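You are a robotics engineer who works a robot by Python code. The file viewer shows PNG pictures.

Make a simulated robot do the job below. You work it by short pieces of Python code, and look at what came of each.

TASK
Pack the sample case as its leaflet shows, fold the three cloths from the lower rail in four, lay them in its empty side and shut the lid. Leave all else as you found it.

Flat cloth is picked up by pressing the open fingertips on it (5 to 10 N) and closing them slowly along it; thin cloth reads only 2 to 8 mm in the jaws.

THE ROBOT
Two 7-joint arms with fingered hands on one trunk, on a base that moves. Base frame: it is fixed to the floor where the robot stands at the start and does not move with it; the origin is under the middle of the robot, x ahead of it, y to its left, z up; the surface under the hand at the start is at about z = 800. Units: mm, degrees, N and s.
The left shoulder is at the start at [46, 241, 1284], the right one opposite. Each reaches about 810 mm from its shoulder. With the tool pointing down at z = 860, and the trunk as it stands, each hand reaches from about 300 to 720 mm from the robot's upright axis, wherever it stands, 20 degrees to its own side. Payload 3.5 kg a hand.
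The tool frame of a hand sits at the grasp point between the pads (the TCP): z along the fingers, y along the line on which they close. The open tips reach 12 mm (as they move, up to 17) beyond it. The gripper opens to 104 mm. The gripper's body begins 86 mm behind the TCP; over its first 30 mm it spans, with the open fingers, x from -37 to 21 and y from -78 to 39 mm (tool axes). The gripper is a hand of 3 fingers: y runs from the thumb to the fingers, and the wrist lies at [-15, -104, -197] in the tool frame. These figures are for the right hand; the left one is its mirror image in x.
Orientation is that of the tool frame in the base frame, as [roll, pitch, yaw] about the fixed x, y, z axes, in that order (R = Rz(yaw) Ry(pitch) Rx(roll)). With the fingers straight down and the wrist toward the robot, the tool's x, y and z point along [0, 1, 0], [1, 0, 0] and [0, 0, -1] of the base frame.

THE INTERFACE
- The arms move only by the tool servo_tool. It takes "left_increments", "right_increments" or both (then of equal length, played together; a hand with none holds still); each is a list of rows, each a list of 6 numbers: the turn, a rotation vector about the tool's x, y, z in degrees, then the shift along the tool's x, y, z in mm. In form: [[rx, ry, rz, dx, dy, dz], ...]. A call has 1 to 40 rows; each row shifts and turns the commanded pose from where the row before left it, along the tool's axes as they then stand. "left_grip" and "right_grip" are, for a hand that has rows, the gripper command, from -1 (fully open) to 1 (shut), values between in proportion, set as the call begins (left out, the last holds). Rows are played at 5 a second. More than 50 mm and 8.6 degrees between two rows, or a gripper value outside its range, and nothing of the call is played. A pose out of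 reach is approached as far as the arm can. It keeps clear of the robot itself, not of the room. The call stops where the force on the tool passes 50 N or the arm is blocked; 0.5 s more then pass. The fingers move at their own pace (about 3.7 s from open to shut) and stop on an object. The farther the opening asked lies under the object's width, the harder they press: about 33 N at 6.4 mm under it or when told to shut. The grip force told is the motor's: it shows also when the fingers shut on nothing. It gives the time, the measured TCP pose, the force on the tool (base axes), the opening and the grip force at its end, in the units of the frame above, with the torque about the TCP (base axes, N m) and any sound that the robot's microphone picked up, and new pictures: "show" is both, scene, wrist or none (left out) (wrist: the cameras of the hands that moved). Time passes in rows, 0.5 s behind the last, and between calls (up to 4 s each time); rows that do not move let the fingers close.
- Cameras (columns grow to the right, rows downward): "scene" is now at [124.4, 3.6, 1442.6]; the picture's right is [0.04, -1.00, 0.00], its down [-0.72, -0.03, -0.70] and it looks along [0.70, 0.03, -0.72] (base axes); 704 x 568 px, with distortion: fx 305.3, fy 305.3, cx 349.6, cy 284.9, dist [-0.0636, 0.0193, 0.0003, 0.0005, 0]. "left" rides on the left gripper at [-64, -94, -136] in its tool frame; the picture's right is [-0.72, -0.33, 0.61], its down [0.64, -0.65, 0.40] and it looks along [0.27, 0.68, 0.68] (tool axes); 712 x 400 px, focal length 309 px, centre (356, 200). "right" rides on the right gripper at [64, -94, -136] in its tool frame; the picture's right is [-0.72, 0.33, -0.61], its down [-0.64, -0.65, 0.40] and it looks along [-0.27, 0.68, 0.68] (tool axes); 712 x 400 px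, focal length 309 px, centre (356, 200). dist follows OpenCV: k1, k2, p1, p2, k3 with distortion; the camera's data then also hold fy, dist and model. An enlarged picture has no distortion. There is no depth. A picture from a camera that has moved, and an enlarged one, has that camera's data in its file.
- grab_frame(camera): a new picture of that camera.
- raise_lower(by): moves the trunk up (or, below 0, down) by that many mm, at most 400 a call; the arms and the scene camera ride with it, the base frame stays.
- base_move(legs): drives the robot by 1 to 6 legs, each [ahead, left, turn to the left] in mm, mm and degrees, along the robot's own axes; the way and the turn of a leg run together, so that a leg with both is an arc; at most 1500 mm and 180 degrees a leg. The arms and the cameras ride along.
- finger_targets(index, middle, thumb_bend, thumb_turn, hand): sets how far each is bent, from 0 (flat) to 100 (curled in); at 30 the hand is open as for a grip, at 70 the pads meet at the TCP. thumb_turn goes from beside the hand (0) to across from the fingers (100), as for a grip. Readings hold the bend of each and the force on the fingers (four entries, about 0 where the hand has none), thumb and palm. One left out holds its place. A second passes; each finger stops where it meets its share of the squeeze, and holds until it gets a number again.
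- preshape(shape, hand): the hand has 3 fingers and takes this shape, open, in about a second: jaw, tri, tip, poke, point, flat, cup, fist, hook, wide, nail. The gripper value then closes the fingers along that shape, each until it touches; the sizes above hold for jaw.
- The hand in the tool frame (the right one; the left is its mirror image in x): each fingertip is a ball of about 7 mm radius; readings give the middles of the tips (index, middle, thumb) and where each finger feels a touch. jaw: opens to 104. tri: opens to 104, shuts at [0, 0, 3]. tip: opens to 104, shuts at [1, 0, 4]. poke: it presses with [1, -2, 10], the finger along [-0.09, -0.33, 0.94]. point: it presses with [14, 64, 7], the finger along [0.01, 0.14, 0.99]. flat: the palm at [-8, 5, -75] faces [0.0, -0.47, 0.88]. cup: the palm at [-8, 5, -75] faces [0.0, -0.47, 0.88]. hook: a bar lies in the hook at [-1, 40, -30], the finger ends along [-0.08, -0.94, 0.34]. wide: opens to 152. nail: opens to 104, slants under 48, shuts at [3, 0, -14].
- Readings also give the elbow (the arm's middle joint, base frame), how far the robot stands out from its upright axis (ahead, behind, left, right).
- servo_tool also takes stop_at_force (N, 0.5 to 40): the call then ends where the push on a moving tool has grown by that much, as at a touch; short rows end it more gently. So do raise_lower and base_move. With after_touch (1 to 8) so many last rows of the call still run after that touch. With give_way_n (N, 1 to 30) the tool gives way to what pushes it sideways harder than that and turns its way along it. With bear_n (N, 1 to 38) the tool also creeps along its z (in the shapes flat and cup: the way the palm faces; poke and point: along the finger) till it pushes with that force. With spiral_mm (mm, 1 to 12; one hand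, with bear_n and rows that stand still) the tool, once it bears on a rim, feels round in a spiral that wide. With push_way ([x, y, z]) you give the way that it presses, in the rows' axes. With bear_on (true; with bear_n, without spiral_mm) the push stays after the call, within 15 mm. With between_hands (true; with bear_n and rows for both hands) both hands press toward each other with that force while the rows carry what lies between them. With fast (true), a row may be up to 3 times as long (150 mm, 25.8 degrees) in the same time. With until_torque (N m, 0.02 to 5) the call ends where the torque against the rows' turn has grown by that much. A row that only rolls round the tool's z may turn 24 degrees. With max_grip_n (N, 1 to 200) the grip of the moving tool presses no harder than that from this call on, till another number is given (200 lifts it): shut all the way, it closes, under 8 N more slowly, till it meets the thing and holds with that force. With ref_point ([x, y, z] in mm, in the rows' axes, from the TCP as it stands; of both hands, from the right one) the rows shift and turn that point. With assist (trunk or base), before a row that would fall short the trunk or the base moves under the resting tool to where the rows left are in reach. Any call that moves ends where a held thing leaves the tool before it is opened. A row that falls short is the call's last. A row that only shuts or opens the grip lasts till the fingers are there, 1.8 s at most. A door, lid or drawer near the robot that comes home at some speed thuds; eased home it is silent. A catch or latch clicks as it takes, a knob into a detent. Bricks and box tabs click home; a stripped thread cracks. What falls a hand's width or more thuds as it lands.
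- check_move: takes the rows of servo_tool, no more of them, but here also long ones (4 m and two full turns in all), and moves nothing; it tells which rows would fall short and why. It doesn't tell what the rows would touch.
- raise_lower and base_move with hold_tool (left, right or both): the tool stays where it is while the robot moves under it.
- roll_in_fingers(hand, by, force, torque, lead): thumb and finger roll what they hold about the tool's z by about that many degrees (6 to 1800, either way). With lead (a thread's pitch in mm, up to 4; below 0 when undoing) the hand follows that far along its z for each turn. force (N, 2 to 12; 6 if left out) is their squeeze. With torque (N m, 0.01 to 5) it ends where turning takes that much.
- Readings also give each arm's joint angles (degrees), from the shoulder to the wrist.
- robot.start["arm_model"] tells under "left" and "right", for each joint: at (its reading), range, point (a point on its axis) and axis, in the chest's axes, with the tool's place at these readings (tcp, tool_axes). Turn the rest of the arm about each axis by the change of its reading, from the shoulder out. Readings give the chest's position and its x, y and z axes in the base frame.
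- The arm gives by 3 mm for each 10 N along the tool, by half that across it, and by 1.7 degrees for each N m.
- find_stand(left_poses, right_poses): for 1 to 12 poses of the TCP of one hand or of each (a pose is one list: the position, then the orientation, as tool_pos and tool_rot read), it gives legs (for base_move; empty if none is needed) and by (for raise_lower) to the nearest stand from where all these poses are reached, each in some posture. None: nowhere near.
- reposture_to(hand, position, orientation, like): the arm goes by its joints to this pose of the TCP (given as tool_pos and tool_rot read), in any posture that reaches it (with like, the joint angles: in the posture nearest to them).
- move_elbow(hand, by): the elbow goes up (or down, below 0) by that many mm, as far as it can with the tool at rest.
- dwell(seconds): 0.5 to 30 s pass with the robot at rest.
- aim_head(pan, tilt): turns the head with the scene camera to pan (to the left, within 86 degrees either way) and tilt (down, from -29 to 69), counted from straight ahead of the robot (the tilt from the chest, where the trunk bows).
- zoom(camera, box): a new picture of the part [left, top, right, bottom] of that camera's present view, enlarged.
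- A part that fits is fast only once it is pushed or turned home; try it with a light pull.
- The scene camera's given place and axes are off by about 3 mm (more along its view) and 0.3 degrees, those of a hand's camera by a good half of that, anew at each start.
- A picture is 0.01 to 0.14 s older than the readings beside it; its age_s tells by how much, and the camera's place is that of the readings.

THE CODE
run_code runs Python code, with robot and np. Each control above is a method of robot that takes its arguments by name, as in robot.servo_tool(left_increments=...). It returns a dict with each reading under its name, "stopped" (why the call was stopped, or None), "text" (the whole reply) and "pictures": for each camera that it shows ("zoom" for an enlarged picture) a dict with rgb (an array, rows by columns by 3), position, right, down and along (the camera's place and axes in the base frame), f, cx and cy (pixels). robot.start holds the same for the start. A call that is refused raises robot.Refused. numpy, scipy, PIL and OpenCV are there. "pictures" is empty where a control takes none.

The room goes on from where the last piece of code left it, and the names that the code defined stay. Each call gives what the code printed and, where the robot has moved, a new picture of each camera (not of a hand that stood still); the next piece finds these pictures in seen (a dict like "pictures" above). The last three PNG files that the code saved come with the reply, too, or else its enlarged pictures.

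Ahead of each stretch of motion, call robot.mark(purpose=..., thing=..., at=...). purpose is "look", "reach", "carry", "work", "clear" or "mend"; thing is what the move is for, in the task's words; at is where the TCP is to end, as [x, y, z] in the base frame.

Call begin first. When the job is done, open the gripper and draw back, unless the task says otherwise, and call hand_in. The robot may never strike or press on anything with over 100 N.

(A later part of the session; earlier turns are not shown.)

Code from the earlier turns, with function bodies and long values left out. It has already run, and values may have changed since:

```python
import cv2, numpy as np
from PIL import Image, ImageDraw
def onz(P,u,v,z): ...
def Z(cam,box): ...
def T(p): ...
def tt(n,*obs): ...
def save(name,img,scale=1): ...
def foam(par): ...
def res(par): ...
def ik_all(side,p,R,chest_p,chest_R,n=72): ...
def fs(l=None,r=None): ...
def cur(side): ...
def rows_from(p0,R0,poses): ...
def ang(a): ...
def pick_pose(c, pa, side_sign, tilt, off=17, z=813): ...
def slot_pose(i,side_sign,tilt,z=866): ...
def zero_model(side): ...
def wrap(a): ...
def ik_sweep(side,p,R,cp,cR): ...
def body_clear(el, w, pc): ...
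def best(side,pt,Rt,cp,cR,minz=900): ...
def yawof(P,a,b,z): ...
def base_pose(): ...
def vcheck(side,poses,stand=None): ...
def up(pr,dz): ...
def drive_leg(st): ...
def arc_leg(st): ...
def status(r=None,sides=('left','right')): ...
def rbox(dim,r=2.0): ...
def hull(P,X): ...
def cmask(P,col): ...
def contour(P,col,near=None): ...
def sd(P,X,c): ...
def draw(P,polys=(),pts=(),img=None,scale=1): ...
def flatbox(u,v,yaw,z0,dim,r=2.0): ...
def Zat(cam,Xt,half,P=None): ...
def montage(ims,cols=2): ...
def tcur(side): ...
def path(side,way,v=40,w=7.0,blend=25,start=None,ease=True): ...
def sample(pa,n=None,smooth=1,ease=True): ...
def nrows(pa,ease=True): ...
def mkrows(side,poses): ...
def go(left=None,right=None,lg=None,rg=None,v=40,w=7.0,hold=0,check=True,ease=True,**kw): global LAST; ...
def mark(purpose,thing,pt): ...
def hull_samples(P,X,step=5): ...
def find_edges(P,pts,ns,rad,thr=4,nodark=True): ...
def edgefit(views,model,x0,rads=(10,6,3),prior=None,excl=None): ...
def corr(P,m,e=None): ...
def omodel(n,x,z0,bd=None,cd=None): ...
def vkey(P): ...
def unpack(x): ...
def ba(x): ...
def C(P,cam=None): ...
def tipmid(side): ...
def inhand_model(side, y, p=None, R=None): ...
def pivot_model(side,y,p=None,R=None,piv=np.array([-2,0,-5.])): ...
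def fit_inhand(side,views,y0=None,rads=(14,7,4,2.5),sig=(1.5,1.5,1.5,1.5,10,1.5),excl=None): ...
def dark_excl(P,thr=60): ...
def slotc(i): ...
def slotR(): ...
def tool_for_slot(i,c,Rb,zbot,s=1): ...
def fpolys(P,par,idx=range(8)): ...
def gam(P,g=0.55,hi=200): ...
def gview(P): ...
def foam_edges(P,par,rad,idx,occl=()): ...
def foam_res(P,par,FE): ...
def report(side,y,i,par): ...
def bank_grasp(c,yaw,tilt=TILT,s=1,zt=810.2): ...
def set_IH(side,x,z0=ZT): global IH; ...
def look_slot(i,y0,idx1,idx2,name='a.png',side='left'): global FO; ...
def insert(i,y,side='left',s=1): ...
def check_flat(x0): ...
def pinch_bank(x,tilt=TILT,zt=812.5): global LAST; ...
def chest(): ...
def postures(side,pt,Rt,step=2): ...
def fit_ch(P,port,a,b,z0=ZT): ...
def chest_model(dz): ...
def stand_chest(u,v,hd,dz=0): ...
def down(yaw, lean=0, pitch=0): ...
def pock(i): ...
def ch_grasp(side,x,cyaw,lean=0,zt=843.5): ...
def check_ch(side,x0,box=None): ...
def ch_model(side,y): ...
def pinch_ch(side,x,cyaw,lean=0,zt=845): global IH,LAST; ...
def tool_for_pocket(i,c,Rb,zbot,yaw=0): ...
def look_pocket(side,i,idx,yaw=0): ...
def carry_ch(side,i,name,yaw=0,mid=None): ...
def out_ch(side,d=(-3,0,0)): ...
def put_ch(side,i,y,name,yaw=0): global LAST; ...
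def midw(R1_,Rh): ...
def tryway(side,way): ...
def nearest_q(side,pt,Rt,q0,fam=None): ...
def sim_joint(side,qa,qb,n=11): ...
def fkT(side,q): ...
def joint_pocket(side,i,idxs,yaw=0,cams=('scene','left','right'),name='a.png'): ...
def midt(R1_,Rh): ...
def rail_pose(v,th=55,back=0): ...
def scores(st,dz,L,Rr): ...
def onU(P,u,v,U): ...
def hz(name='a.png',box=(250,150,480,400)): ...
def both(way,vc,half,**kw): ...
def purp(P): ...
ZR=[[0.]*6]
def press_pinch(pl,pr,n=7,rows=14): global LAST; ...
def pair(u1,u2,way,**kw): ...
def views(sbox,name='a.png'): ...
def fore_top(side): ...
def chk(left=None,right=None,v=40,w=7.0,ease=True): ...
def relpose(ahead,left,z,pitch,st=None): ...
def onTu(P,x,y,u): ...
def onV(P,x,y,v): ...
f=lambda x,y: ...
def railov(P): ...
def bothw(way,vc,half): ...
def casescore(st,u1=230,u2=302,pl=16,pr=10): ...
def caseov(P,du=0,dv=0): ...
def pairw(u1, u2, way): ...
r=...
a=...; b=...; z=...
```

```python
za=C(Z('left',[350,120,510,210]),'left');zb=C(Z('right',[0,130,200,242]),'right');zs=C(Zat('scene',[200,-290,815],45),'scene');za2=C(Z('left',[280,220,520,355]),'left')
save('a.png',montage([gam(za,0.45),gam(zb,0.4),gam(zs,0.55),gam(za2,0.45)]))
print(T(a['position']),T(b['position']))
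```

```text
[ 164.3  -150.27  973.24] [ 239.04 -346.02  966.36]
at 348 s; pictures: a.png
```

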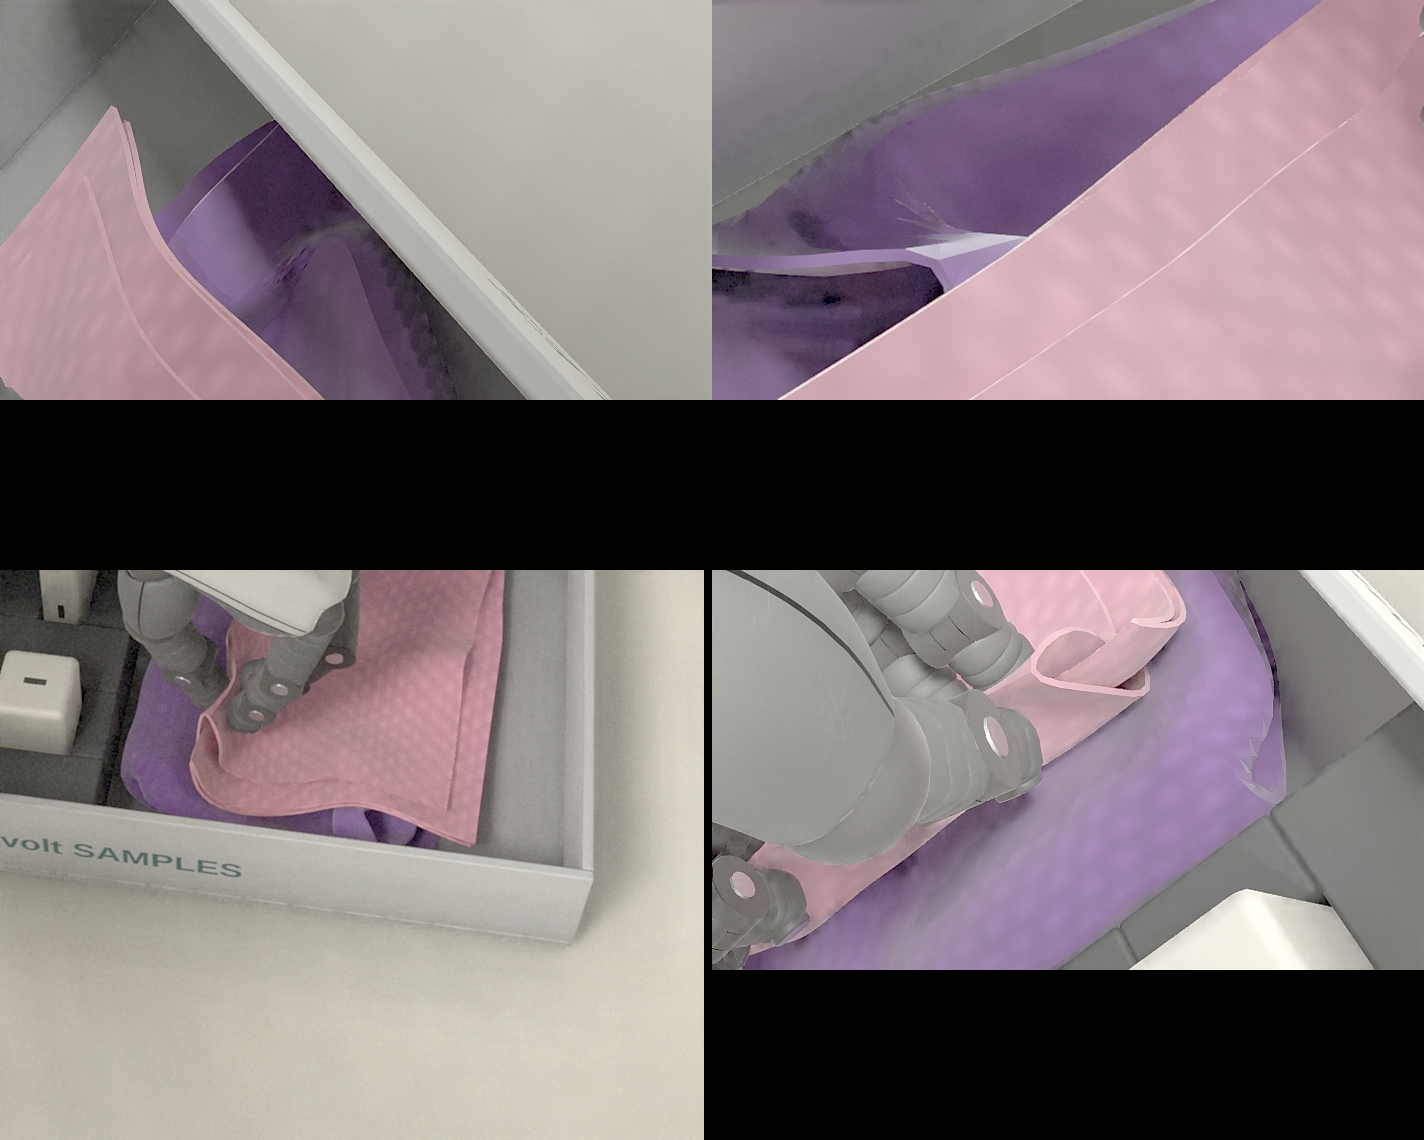

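```python
tt('crease near corner',(zs,132,215),(za2,565,230))
print('crease vs foam', T(onz(zs,122,190,822)),T(onz(zs,135,120,822)))
tt('kink',(zb,218,250),(za,280,262))
tt('kink',(zb,218,250),(zs,335,242))
for q in[(335,242),(335,268),(365,240),(368,270),(415,255),(410,275),(438,268)]:
    print(q,T(onz(zs,*q,825)),T(onz(zs,*q,812)))
for q in[(0,262),(218,250),(310,238),(0,222),(190,105)]:
    print('zb',q,T(onz(zb,*q,825)),T(onz(zb,*q,812)))
for q in[(280,122),(170,240),(160,210),(270,120),(330,232)]:
    print('za',q,T(onz(za,*q,825)),T(onz(za,*q,812)))
zs2=C(Z('scene',[345,322,409,358]),'scene');save('z.png',np.array(Image.fromarray(gam(zs2,0.55)).resize((1408,1140),Image.BICUBIC)))
print('pink corners',T(onz(z,452,138,815)),T(onz(z,425,418,815)),T(onz(z,400,388,820)))
```

```text
crease near corner [ 209.35 -209.83  810.78] [1.6, 1.6]
crease vs foam [ 214.36 -206.31  822.  ] [ 247.15 -205.07  822.  ]
kink [ 196.16 -289.16  817.16] [2.7, 2.7]
kink [ 201.76 -290.54  826.43] [1.4, 1.4]
(335, 242) [ 203.4  -289.25  825.  ] [ 211.44 -289.12  812.  ]
(335, 268) [ 192.43 -290.53  825.  ] [ 200.22 -290.42  812.  ]
(365, 240) [ 206.14 -300.16  825.  ] [ 214.23 -300.28  812.  ]
(368, 270) [ 193.64 -302.59  825.  ] [ 201.45 -302.75  812.  ]
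(415, 255) [ 202.86 -319.08  825.  ] [ 210.88 -319.62  812.  ]
(410, 275) [ 194.14 -318.    825.  ] [ 201.97 -318.51  812.  ]
(438, 268) [ 198.8  -327.91  825.  ] [ 206.73 -328.64  812.  ]
zb (0, 262) [ 191.75 -302.93  825.  ] [ 187.4  -298.96  812.  ]
zb (218, 250) [ 200.93 -291.4   825.  ] [ 197.42 -286.38  812.  ]
zb (310, 238) [ 204.88 -285.13  825.  ] [ 201.74 -279.53  812.  ]
zb (0, 222) [ 188.75 -300.12  825.  ] [ 184.13 -295.9   812.  ]
zb (190, 105) [ 187.56 -280.92  825.  ] [ 182.83 -274.93  812.  ]
za (280, 122) [ 179.47 -303.95  825.  ] [ 180.8  -317.43  812.  ]
za (170, 240) [ 203.83 -302.45  825.  ] [ 207.29 -315.79  812.  ]
za (160, 210) [ 202.45 -308.91  825.  ] [ 205.8  -322.82  812.  ]
za (270, 120) [ 180.41 -305.8   825.  ] [ 181.82 -319.44  812.  ]
za (330, 232) [ 184.03 -280.98  825.  ] [ 185.76 -292.45  812.  ]
pink corners [ 354.3  -345.16  815.  ] [ 204.87 -342.38  815.  ] [ 213.98 -331.11  820.  ]
at 348 s; pictures: z.png
```

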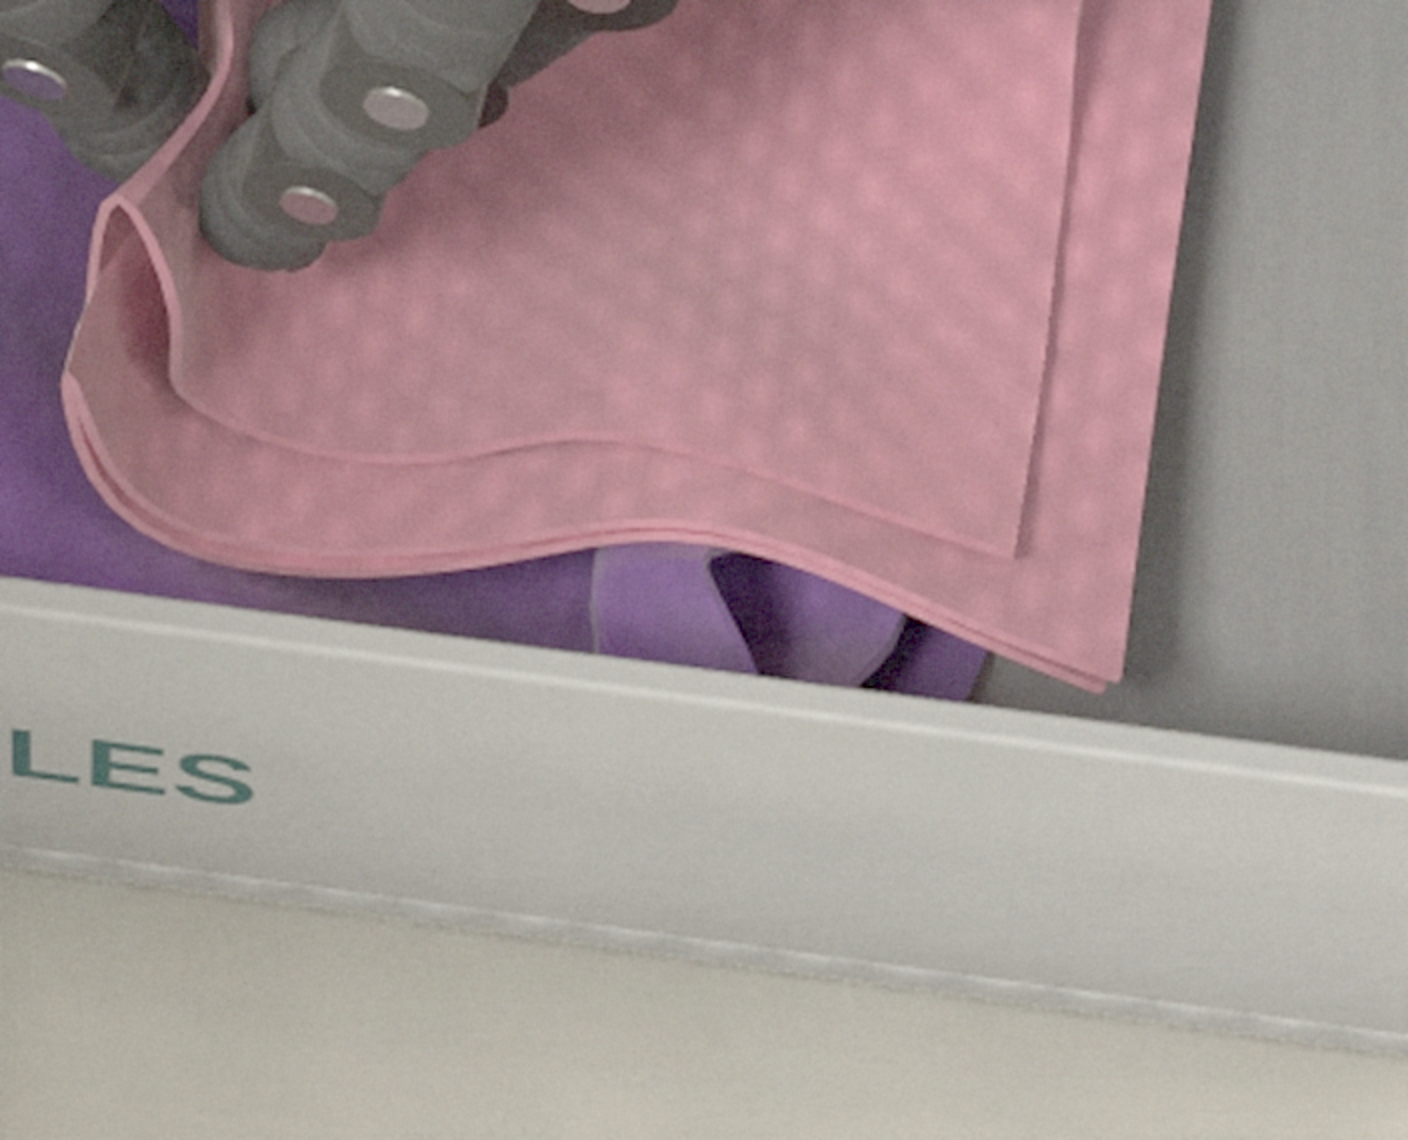

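```python
def rows_shift(side,dT,n):
    p,R=tcur(side);d=R.T@np.array(dT,float)/n;return [[0,0,0]+[float(x) for x in d]]*n
mark('mend','purple cloth',[236,-262,822])
r=go(**pairw(236,310,[(0,-242,828,8,0,5,4)]),stop_at_force=3);status()
LAST=robot.servo_tool(left_increments=ZR*3+rows_shift('left',[0,-16,0],5),right_increments=ZR*3+rows_shift('right',[0,-16,0],5),bear_n=2.5);status()
z=C(Zat('scene',[270,-300,820],120),'scene')
a=C(robot.grab_frame(camera='left')['pictures']['left'],'left');b=C(robot.grab_frame(camera='right')['pictures']['right'],'right')
zs2=C(Z('scene',[335,305,409,358]),'scene')
save('z.png',montage([gam(z,0.6),gam(zs2,0.55)]));save('a.png',montage([gam(a,0.5),gam(b,0.5)]))
```

```text
STOP stopped in row 2 (right hand): the force on the tool changed by as much as was asked; the commanded pose now lies on the row's line, as far along as the tool got
t 349.5 stopped stopped in row 2 (right hand): the force on the tool changed by as much as was asked; the commanded pose now lies on the row's line, as far along as the tool got base [-282.4  -313.43] -6.0 
left T [ 236.6  -242.98  833.4 ] F [ 1.02  0.07 -0.9 ] gap 0.0 grip 20.2 ff [0.0, 0.0, 0.0, 0.0, 0.1, 0.1] 
    q [74.7, 6.0, -98.4, 46.7, 118.9, -49.1, -77.0] el [   8.87  -17.27 1138.  ] tips [[-5.8, 3.7, 3.3], [10.8, 4.0, 3.9], [2.0, -11.2, 2.8]]
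right T [ 309.74 -240.49  833.  ] F [-1.11 -0.1   0.2 ] gap 0.0 grip 20.2 ff [0.1, 0.0, 0.1, 0.0, 0.0, 0.0] 
    q [66.1, 0.7, -60.6, 24.1, 95.0, -54.9, -80.2] el [  73.08 -475.57 1113.  ] tips [[5.8, 1.1, 3.5], [-11.9, 0.6, 3.1], [0.9, -12.6, 2.4]]
t 351.6 stopped None base [-282.4  -313.43] -6.0 
left T [ 237.16 -259.41  826.7 ] F [-0.11  0.39  0.7 ] gap 0.0 grip 20.4 ff [0.0, 0.0, 0.1, 0.0, 0.0, 0.0] 
    q [73.5, 2.6, -97.7, 42.8, 118.4, -49.2, -77.6] el [   8.8   -35.95 1132.  ] tips [[-5.8, 3.7, 3.3], [10.8, 4.0, 3.9], [2.0, -11.2, 2.8]]
right T [ 310.32 -257.02  829.4 ] F [-1.08  0.53  0.2 ] gap 0.0 grip 20.6 ff [0.0, 0.0, 0.0, 0.0, 0.1, 0.0] 
    q [64.6, 4.2, -60.3, 28.5, 94.5, -55.3, -79.4] el [  73.01 -494.25 1106.  ] tips [[5.4, 2.3, 4.1], [-11.9, 0.6, 3.1], [0.9, -12.6, 2.4]]
at 352 s; pictures: scene, right, left, z.png, a.png
```

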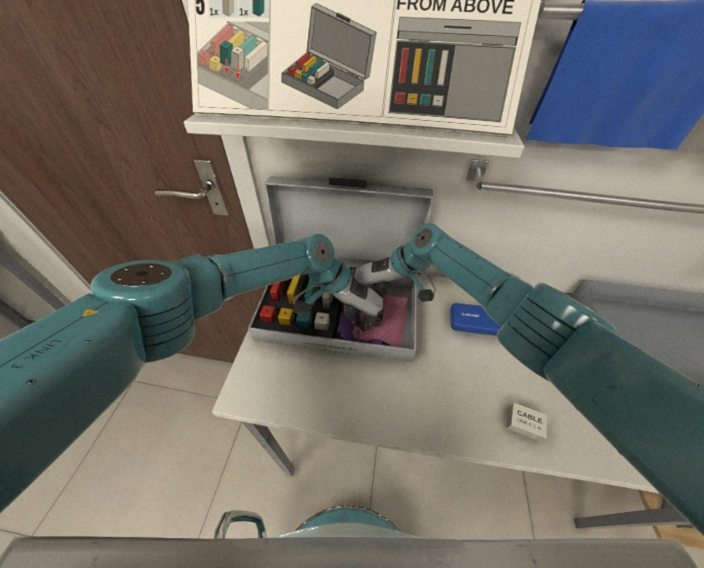

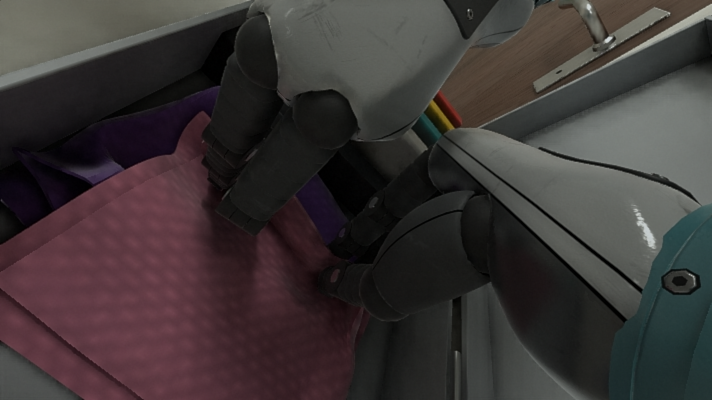

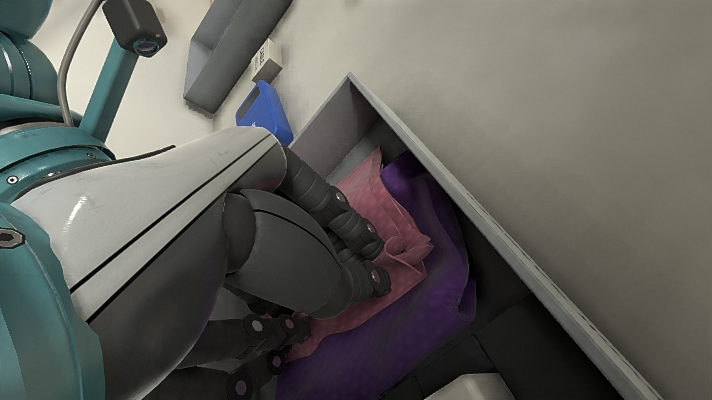

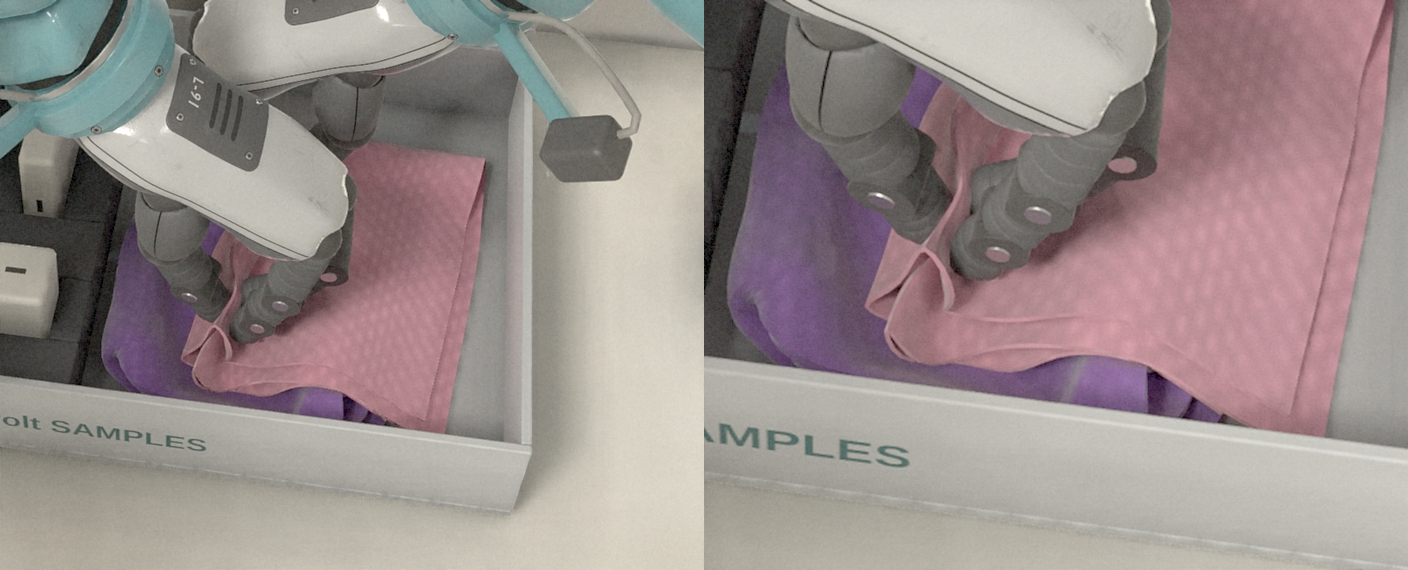

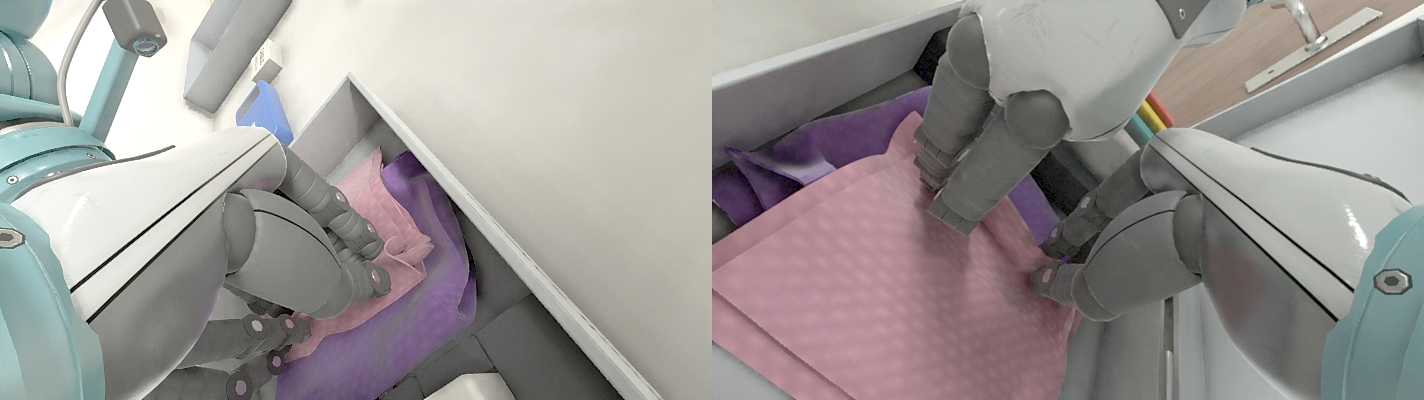

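```python
LAST=robot.servo_tool(left_increments=ZR*5,right_increments=ZR*5,bear_n=4);status()
LAST=robot.servo_tool(left_increments=rows_shift('left',[0,-13,0],5),right_increments=rows_shift('right',[0,-13,0],5),bear_n=3);status()
z=C(Zat('scene',[270,-300,820],120),'scene')
a=C(robot.grab_frame(camera='left')['pictures']['left'],'left');b=C(robot.grab_frame(camera='right')['pictures']['right'],'right')
zs2=C(Z('scene',[335,305,409,358]),'scene')
save('z.png',montage([gam(z,0.6),gam(zs2,0.55)]));save('a.png',montage([gam(a,0.5),gam(b,0.5)]))
```

```text
t 352.9 stopped None base [-282.4  -313.43] -6.0 
left T [ 237.35 -259.36  823.4 ] F [-0.38 -0.52  2.3 ] gap 0.0 grip 20.5 ff [0.1, 0.1, 0.0, 0.0, 0.0, 0.1] 
    q [72.9, 2.1, -97.4, 41.6, 118.4, -49.4, -78.4] el [   8.36  -38.15 1130.  ] tips [[-5.8, 2.9, 4.2], [10.8, 4.0, 3.9], [2.9, -10.7, 2.9]]
right T [ 310.64 -256.31  824.8 ] F [-1.46  0.02  2.3 ] gap 0.0 grip 20.3 ff [0.0, 0.0, 0.0, 0.0, 0.0, 0.0] 
    q [65.0, 2.4, -59.5, 24.5, 95.1, -55.4, -82.1] el [  72.56 -485.04 1108.  ] tips [[6.1, 1.1, 3.9], [-11.9, 0.6, 3.1], [0.9, -12.6, 2.4]]
t 354.6 stopped None base [-282.4  -313.43] -6.0 
left T [ 237.69 -270.47  822.5 ] F [0.61 1.93 2.4 ] gap 0.0 grip 20.3 ff [0.0, 0.0, 0.1, 0.0, 0.0, 0.1] 
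    q [72.6, 0.1, -97.2, 39.7, 118.0, -49.4, -78.1] el [   8.37  -49.55 1129.  ] tips [[-5.8, 2.9, 4.2], [10.8, 4.0, 3.9], [2.9, -10.7, 2.9]]
right T [ 310.79 -268.2   823.8 ] F [-0.47  2.46  3.4 ] gap 0.0 grip 20.1 ff [0.1, 0.0, 0.1, 0.0, 0.0, 0.0] 
    q [63.8, 5.3, -59.4, 28.6, 94.7, -55.7, -80.9] el [  72.66 -500.57 1103.  ] tips [[6.2, 2.0, 4.4], [-11.9, 0.6, 3.1], [0.7, -12.0, 2.8]]
at 355 s; pictures: scene, right, left, z.png, a.png
```

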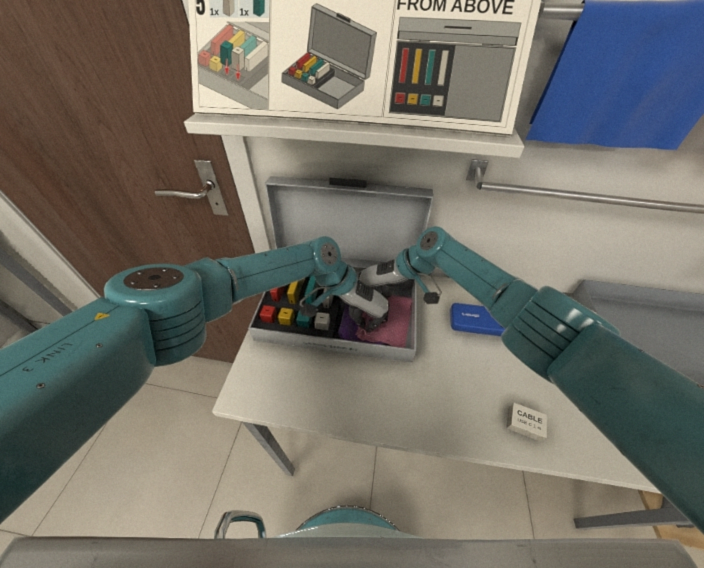

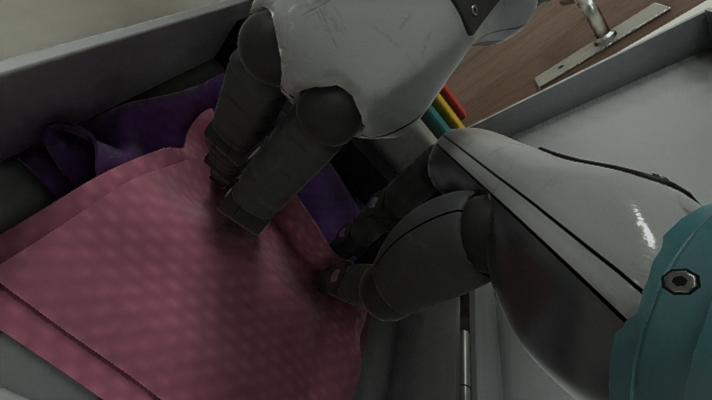

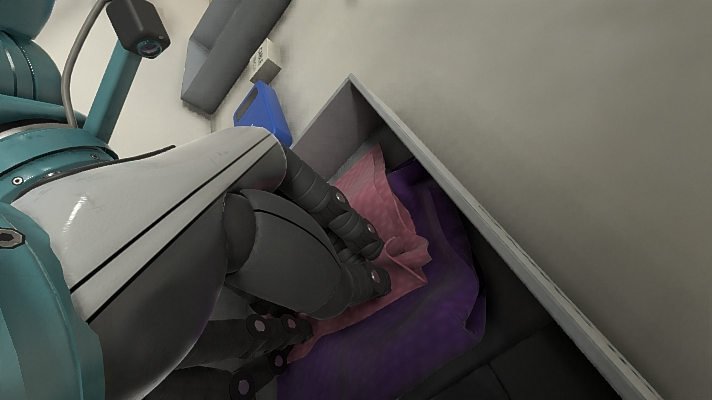

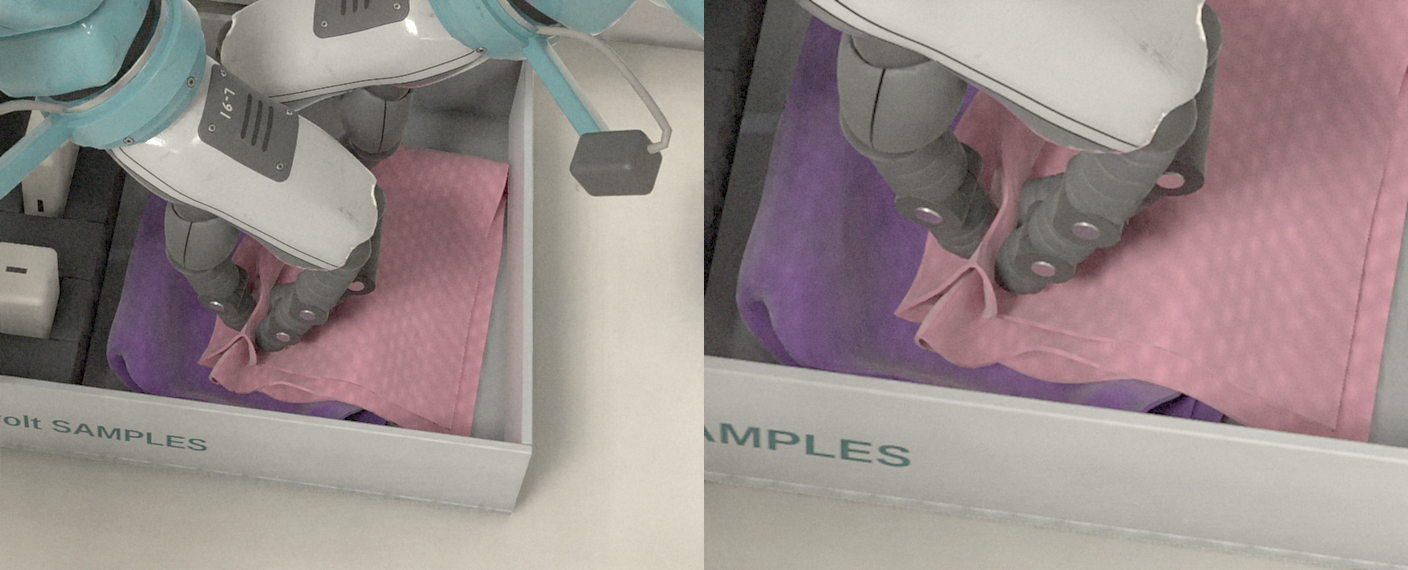

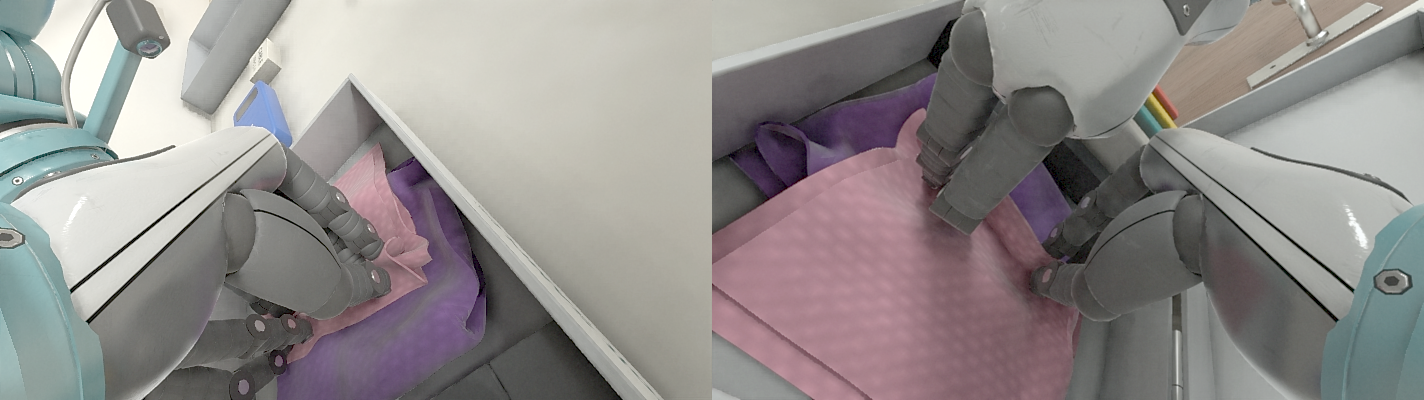

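```python
mark('clear','pink cloth',[236,-265,905])
r=go(**pairw(236.5,310,[(0,-263,834,8,0,5,4)]))
LAST=robot.servo_tool(left_increments=ZR*4,right_increments=ZR*4,left_grip=0.55,right_grip=0.55)
r=go(**pairw(236,310,[(0,-263,862,10,0,4,4),(-3,-265,905,18,0,2,3)]))
status()
z=C(Zat('scene',[270,-300,820],120),'scene')
a=C(robot.grab_frame(camera='left')['pictures']['left'],'left');b=C(robot.grab_frame(camera='right')['pictures']['right'],'right')
save('z.png',gam(z,0.6));save('a.png',montage([gam(a,0.5),gam(b,0.5)]))
```

```text
t 358.9 stopped None base [-282.4  -313.43] -6.0 
left T [ 232.94 -265.96  905.3 ] F [-0.55 -0.25 -0.4 ] gap 25.7 grip 0.1 ff [0.0, 0.1, 0.1, 0.0, 0.0, 0.0] 
    q [83.2, 8.4, -99.0, 58.5, 117.2, -50.5, -64.0] el [  19.47   -2.97 1180.  ] tips [[-5.8, 18.7, 3.4], [10.9, 18.9, 3.3], [0.4, -20.4, 3.7]]
right T [ 307.74 -264.26  905.7 ] F [ 0.01 -0.41 -0.7 ] gap 23.9 grip 0.0 ff [0.0, 0.0, 0.0, 0.0, 0.1, 0.1] 
    q [68.7, 13.1, -63.0, 50.2, 88.0, -61.8, -58.1] el [  87.34 -539.06 1126.  ] tips [[6.2, 18.6, 4.5], [-10.6, 19.3, 3.4], [0.5, -20.0, 2.4]]
at 359 s; pictures: scene, right, left, z.png, a.png
```

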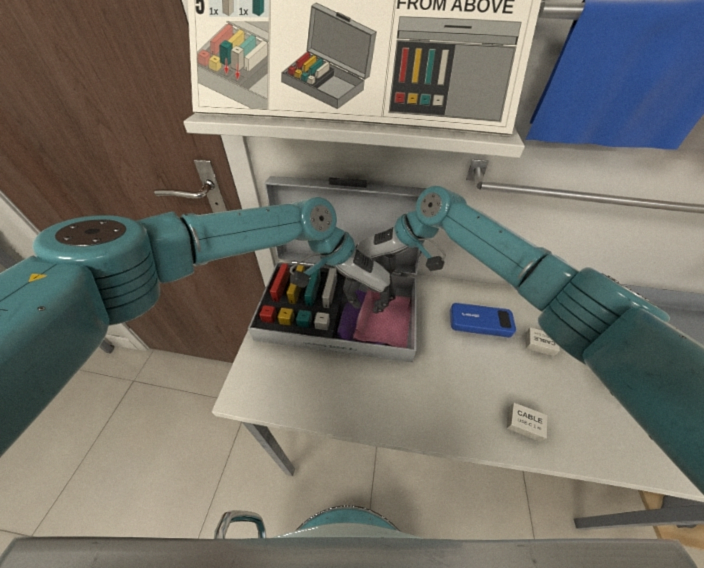

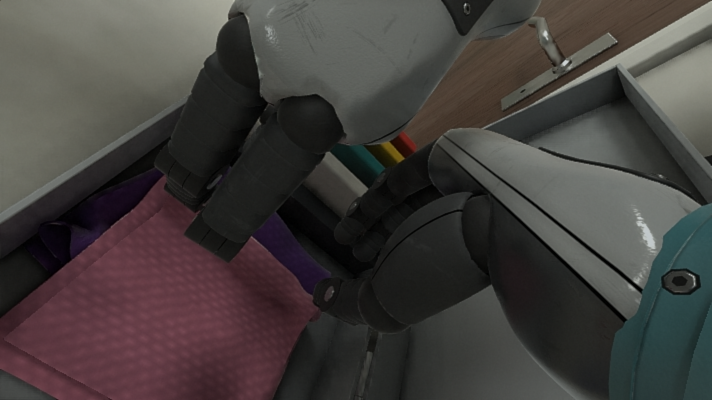

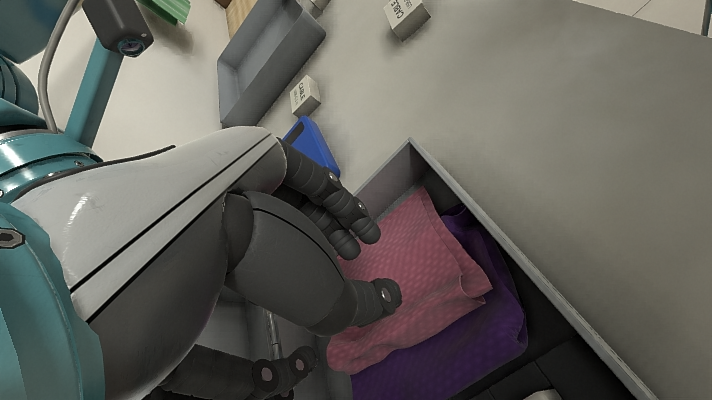

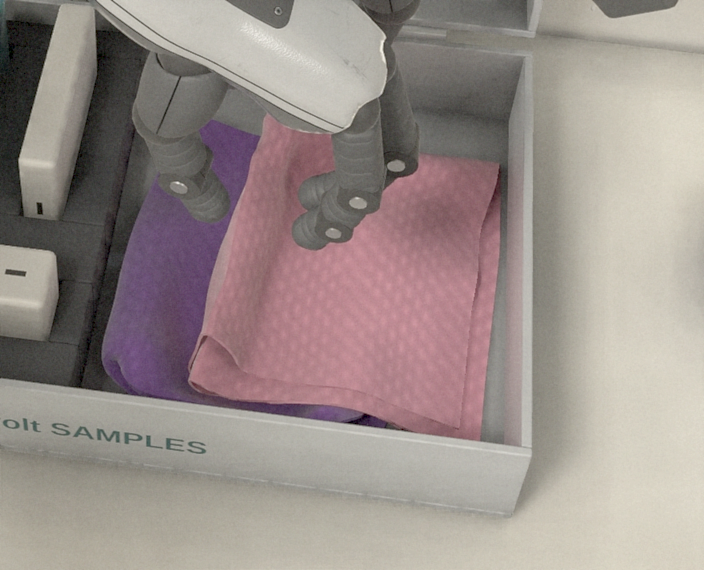

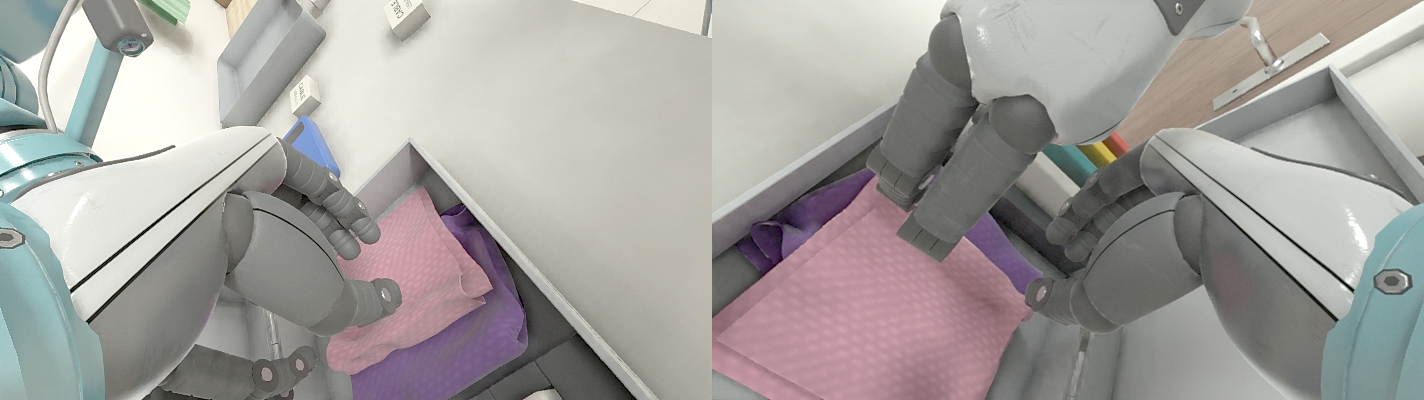

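```python
tt('pink near crease top',(z,207,335),(a,461,275));tt('pink inner crease',(z,192,380),(a,491,288))
S=C(robot.grab_frame(camera='scene')['pictures']['scene'],'scene')
print('foot',T(onz(S,578,522,0)),'other pt on leg',[T(onz(S,700,505,h)) for h in (100,200,300,400)])
print(LAST['stands out'])
zs=C(Z('scene',[540,440,704,568]),'scene');save('z.png',gam(zs,0.7))
VG=-1148
Lp=[rail_pose(VG+95,52,0),rail_pose(VG+95,52,40),([225,VG+95,1160],down(0,0,42))];Rp=[rail_pose(VG-95,52,0),rail_pose(VG-95,52,40),([225,VG-95,1160],down(0,0,42))]
for st in [(-340,-880,-35),(-340,-880,-45),(-340,-920,-35),(-340,-950,-30),(-340,-950,-40),(-400,-950,-35),(-400,-1000,-30),(-520,-1148,-15.3),(-540,-1100,-20),(-300,-900,-40)]:
    print(st,scores(st,140,Lp,Rp))
```

```text
pink near crease top [ 206.57 -252.9   852.62] [0.6, 0.6]
pink inner crease [ 202.63 -247.22  823.2 ] [1.6, 1.6]
foot [   46.74 -1139.95     0.  ] other pt on leg [array([  156.9 , -1531.85,   100.  ]), array([  132.99, -1437.08,   200.  ]), array([  109.07, -1342.31,   300.  ]), array([   85.16, -1247.55,   400.  ])]
[630.0, 240.0, 330.0, 360.0]
(-340, -880, -35) ([28, 30, 21], [25, 43, 40])
(-340, -880, -45) ([38, 34, 18], [-99, 18, 53])
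(-340, -920, -35) ([36, 34, 21], [30, 46, 37])
(-340, -950, -30) ([34, 35, 22], [43, 52, 30])
(-340, -950, -40) ([41, 37, 20], [18, 34, 42])
(-400, -950, -35) ([37, 41, 24], [-99, 16, 53])
(-400, -1000, -30) ([38, 42, 27], [3, 33, 45])
(-520, -1148, -15.3) ([-99, -99, 44], [-99, -99, 44])
(-540, -1100, -20) ([-99, -99, 41], [-99, -99, 39])
(-300, -900, -40) ([34, 30, 18], [38, 46, 34])
at 359 s; pictures: z.png
```

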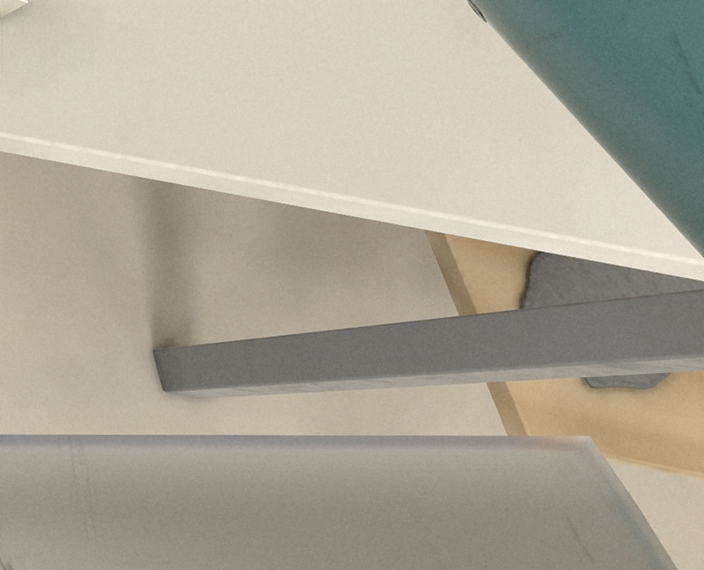

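```python
pL=relpose(510,95,1060,45);pR=relpose(510,-95,1060,45)
mark('reach','green cloth',pL[0])
r=go(left=[([200,-220,935],down(-62,0,5)),([185,-165,1000],down(-20,0,25)),pL],right=[([297,-335,935],down(66,0,5)),([255,-350,1000],down(32,0,25)),pR],lg=0.2,rg=0.2,w=8)
if r:
    status()
    SA=C(Zat('scene',[275,-290,820],120),'scene');save('z.png',gam(SA,0.6))
    SG=(-340,-925,-33)
    leg=arc_leg(SG);print(leg)
    # where the arc passes
    x,y,h=LAST['robot x, y, heading'];b0=T([x,y,0])
    for f_ in (0.25,0.5,0.75,1):
        t=np.radians(leg[2]*f_);V=np.array([[np.sin(t),-(1-np.cos(t))],[1-np.cos(t),np.sin(t)]])/t
        d=V@np.array(leg[:2])*f_;a_=np.radians(h+15.3);print(b0[:2]+np.array([[np.cos(a_),-np.sin(a_)],[np.sin(a_),np.cos(a_)]])@d)
```

```text
t 362.2 stopped None base [-282.4  -313.43] -6.0 
left T [ 206.01 -136.48 1060.5 ] F [-1.11 -1.24 -2.5 ] gap 42.3 grip 0.0 ff [0.0, 0.0, 0.0, 0.0, 0.0, 0.0] 
    q [64.1, 34.8, -85.1, 129.0, -20.4, -92.2, 84.8] el [ -69.29  116.86 1113.  ] tips [[-6.4, 28.1, 3.9], [10.5, 28.4, 4.0], [0.8, -29.2, 2.4]]
right T [ 235.23 -323.6  1060.1 ] F [-0.6 -1.2 -4.4] gap 40.9 grip 0.1 ff [0.1, 0.1, 0.0, 0.0, 0.0, 0.0] 
    q [34.9, 25.4, -55.2, 129.2, -30.8, -80.4, 58.8] el [ -21.44 -622.73 1011.  ] tips [[5.9, 28.0, 4.3], [-10.8, 27.7, 4.5], [0.3, -29.3, 3.1]]
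[-12.76861631066357, -619.8679168133907, -27.0]
[-269.59 -467.81]
[-275.01 -622.62]
[-298.59 -775.73]
[-340. -925.]
at 362 s; pictures: scene, right, left, z.png
```

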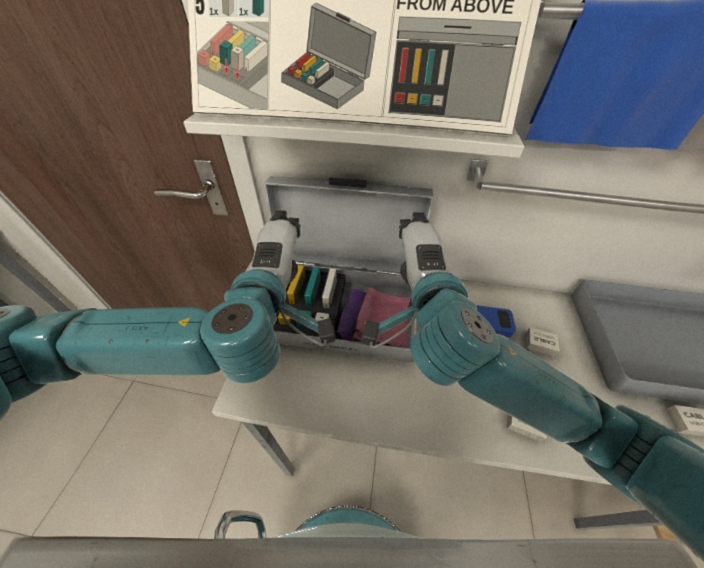

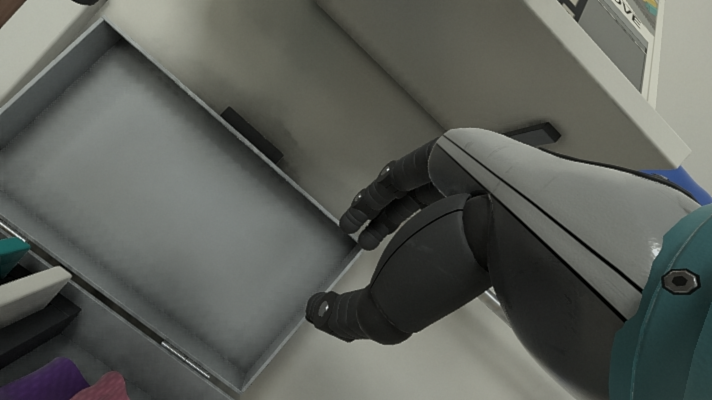

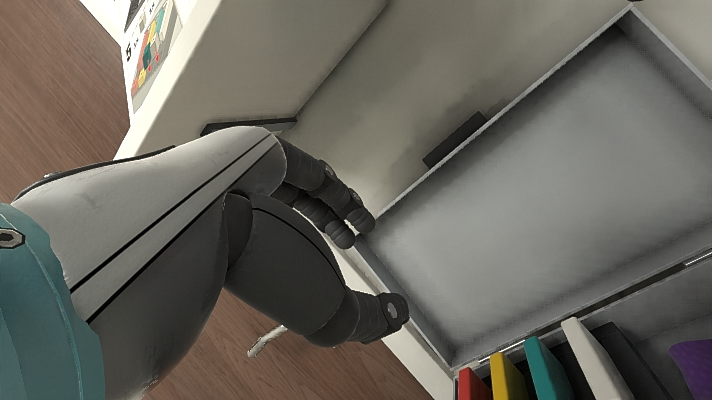

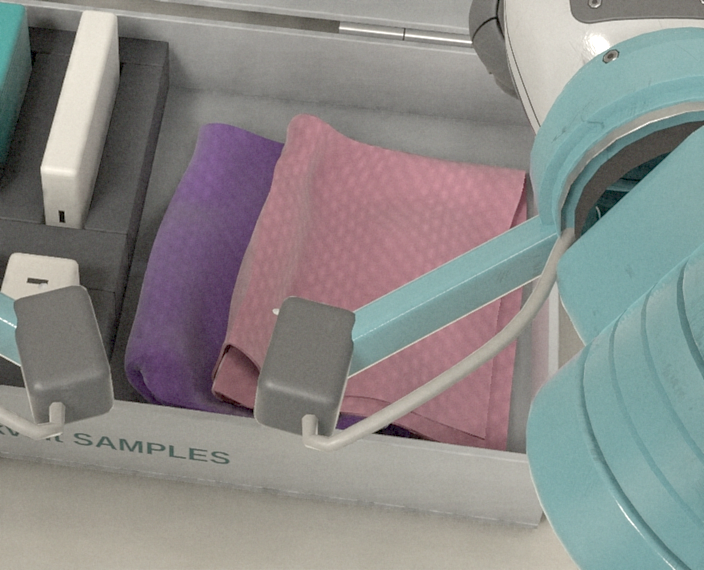

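```python
mark('reach','green cloth',[175,-990,1060])
LAST=robot.base_move(legs=[leg]);status()
a=C(robot.grab_frame(camera='left')['pictures']['left'],'left');b=C(robot.grab_frame(camera='right')['pictures']['right'],'right')
Zg=C(Zat('scene',[385,-1148,1060],130),'scene');save('z.png',gam(Zg,0.7))
save('a.png',montage([railov(a),railov(b)]))
```

```text
t 365.8 stopped None base [-336.78 -923.39] -32.7 
left T [ 178.66 -984.66 1059.8 ] F [-2.31 -0.63 -1.7 ] gap 42.3 grip 0.1 ff [0.0, 0.0, 0.0, 0.0, 0.1, 0.1] 
    q [64.1, 34.7, -85.2, 128.8, -20.4, -92.1, 84.7] el [  46.98 -634.08 1113.  ] tips [[-6.4, 28.1, 3.9], [10.5, 28.4, 4.0], [0.8, -29.2, 2.4]]
right T [  120.48 -1165.    1059.8 ] F [-1.03 -0.39 -3.9 ] gap 40.9 grip 0.1 ff [0.0, 0.1, 0.1, 0.1, 0.0, 0.1] 
    q [34.9, 25.6, -55.1, 129.1, -30.7, -80.2, 58.8] el [ -244.11 -1317.09  1011.  ] tips [[5.9, 28.0, 4.3], [-10.8, 27.7, 4.5], [0.3, -29.3, 3.1]]
at 366 s; pictures: scene, right, left, z.png, a.png
```

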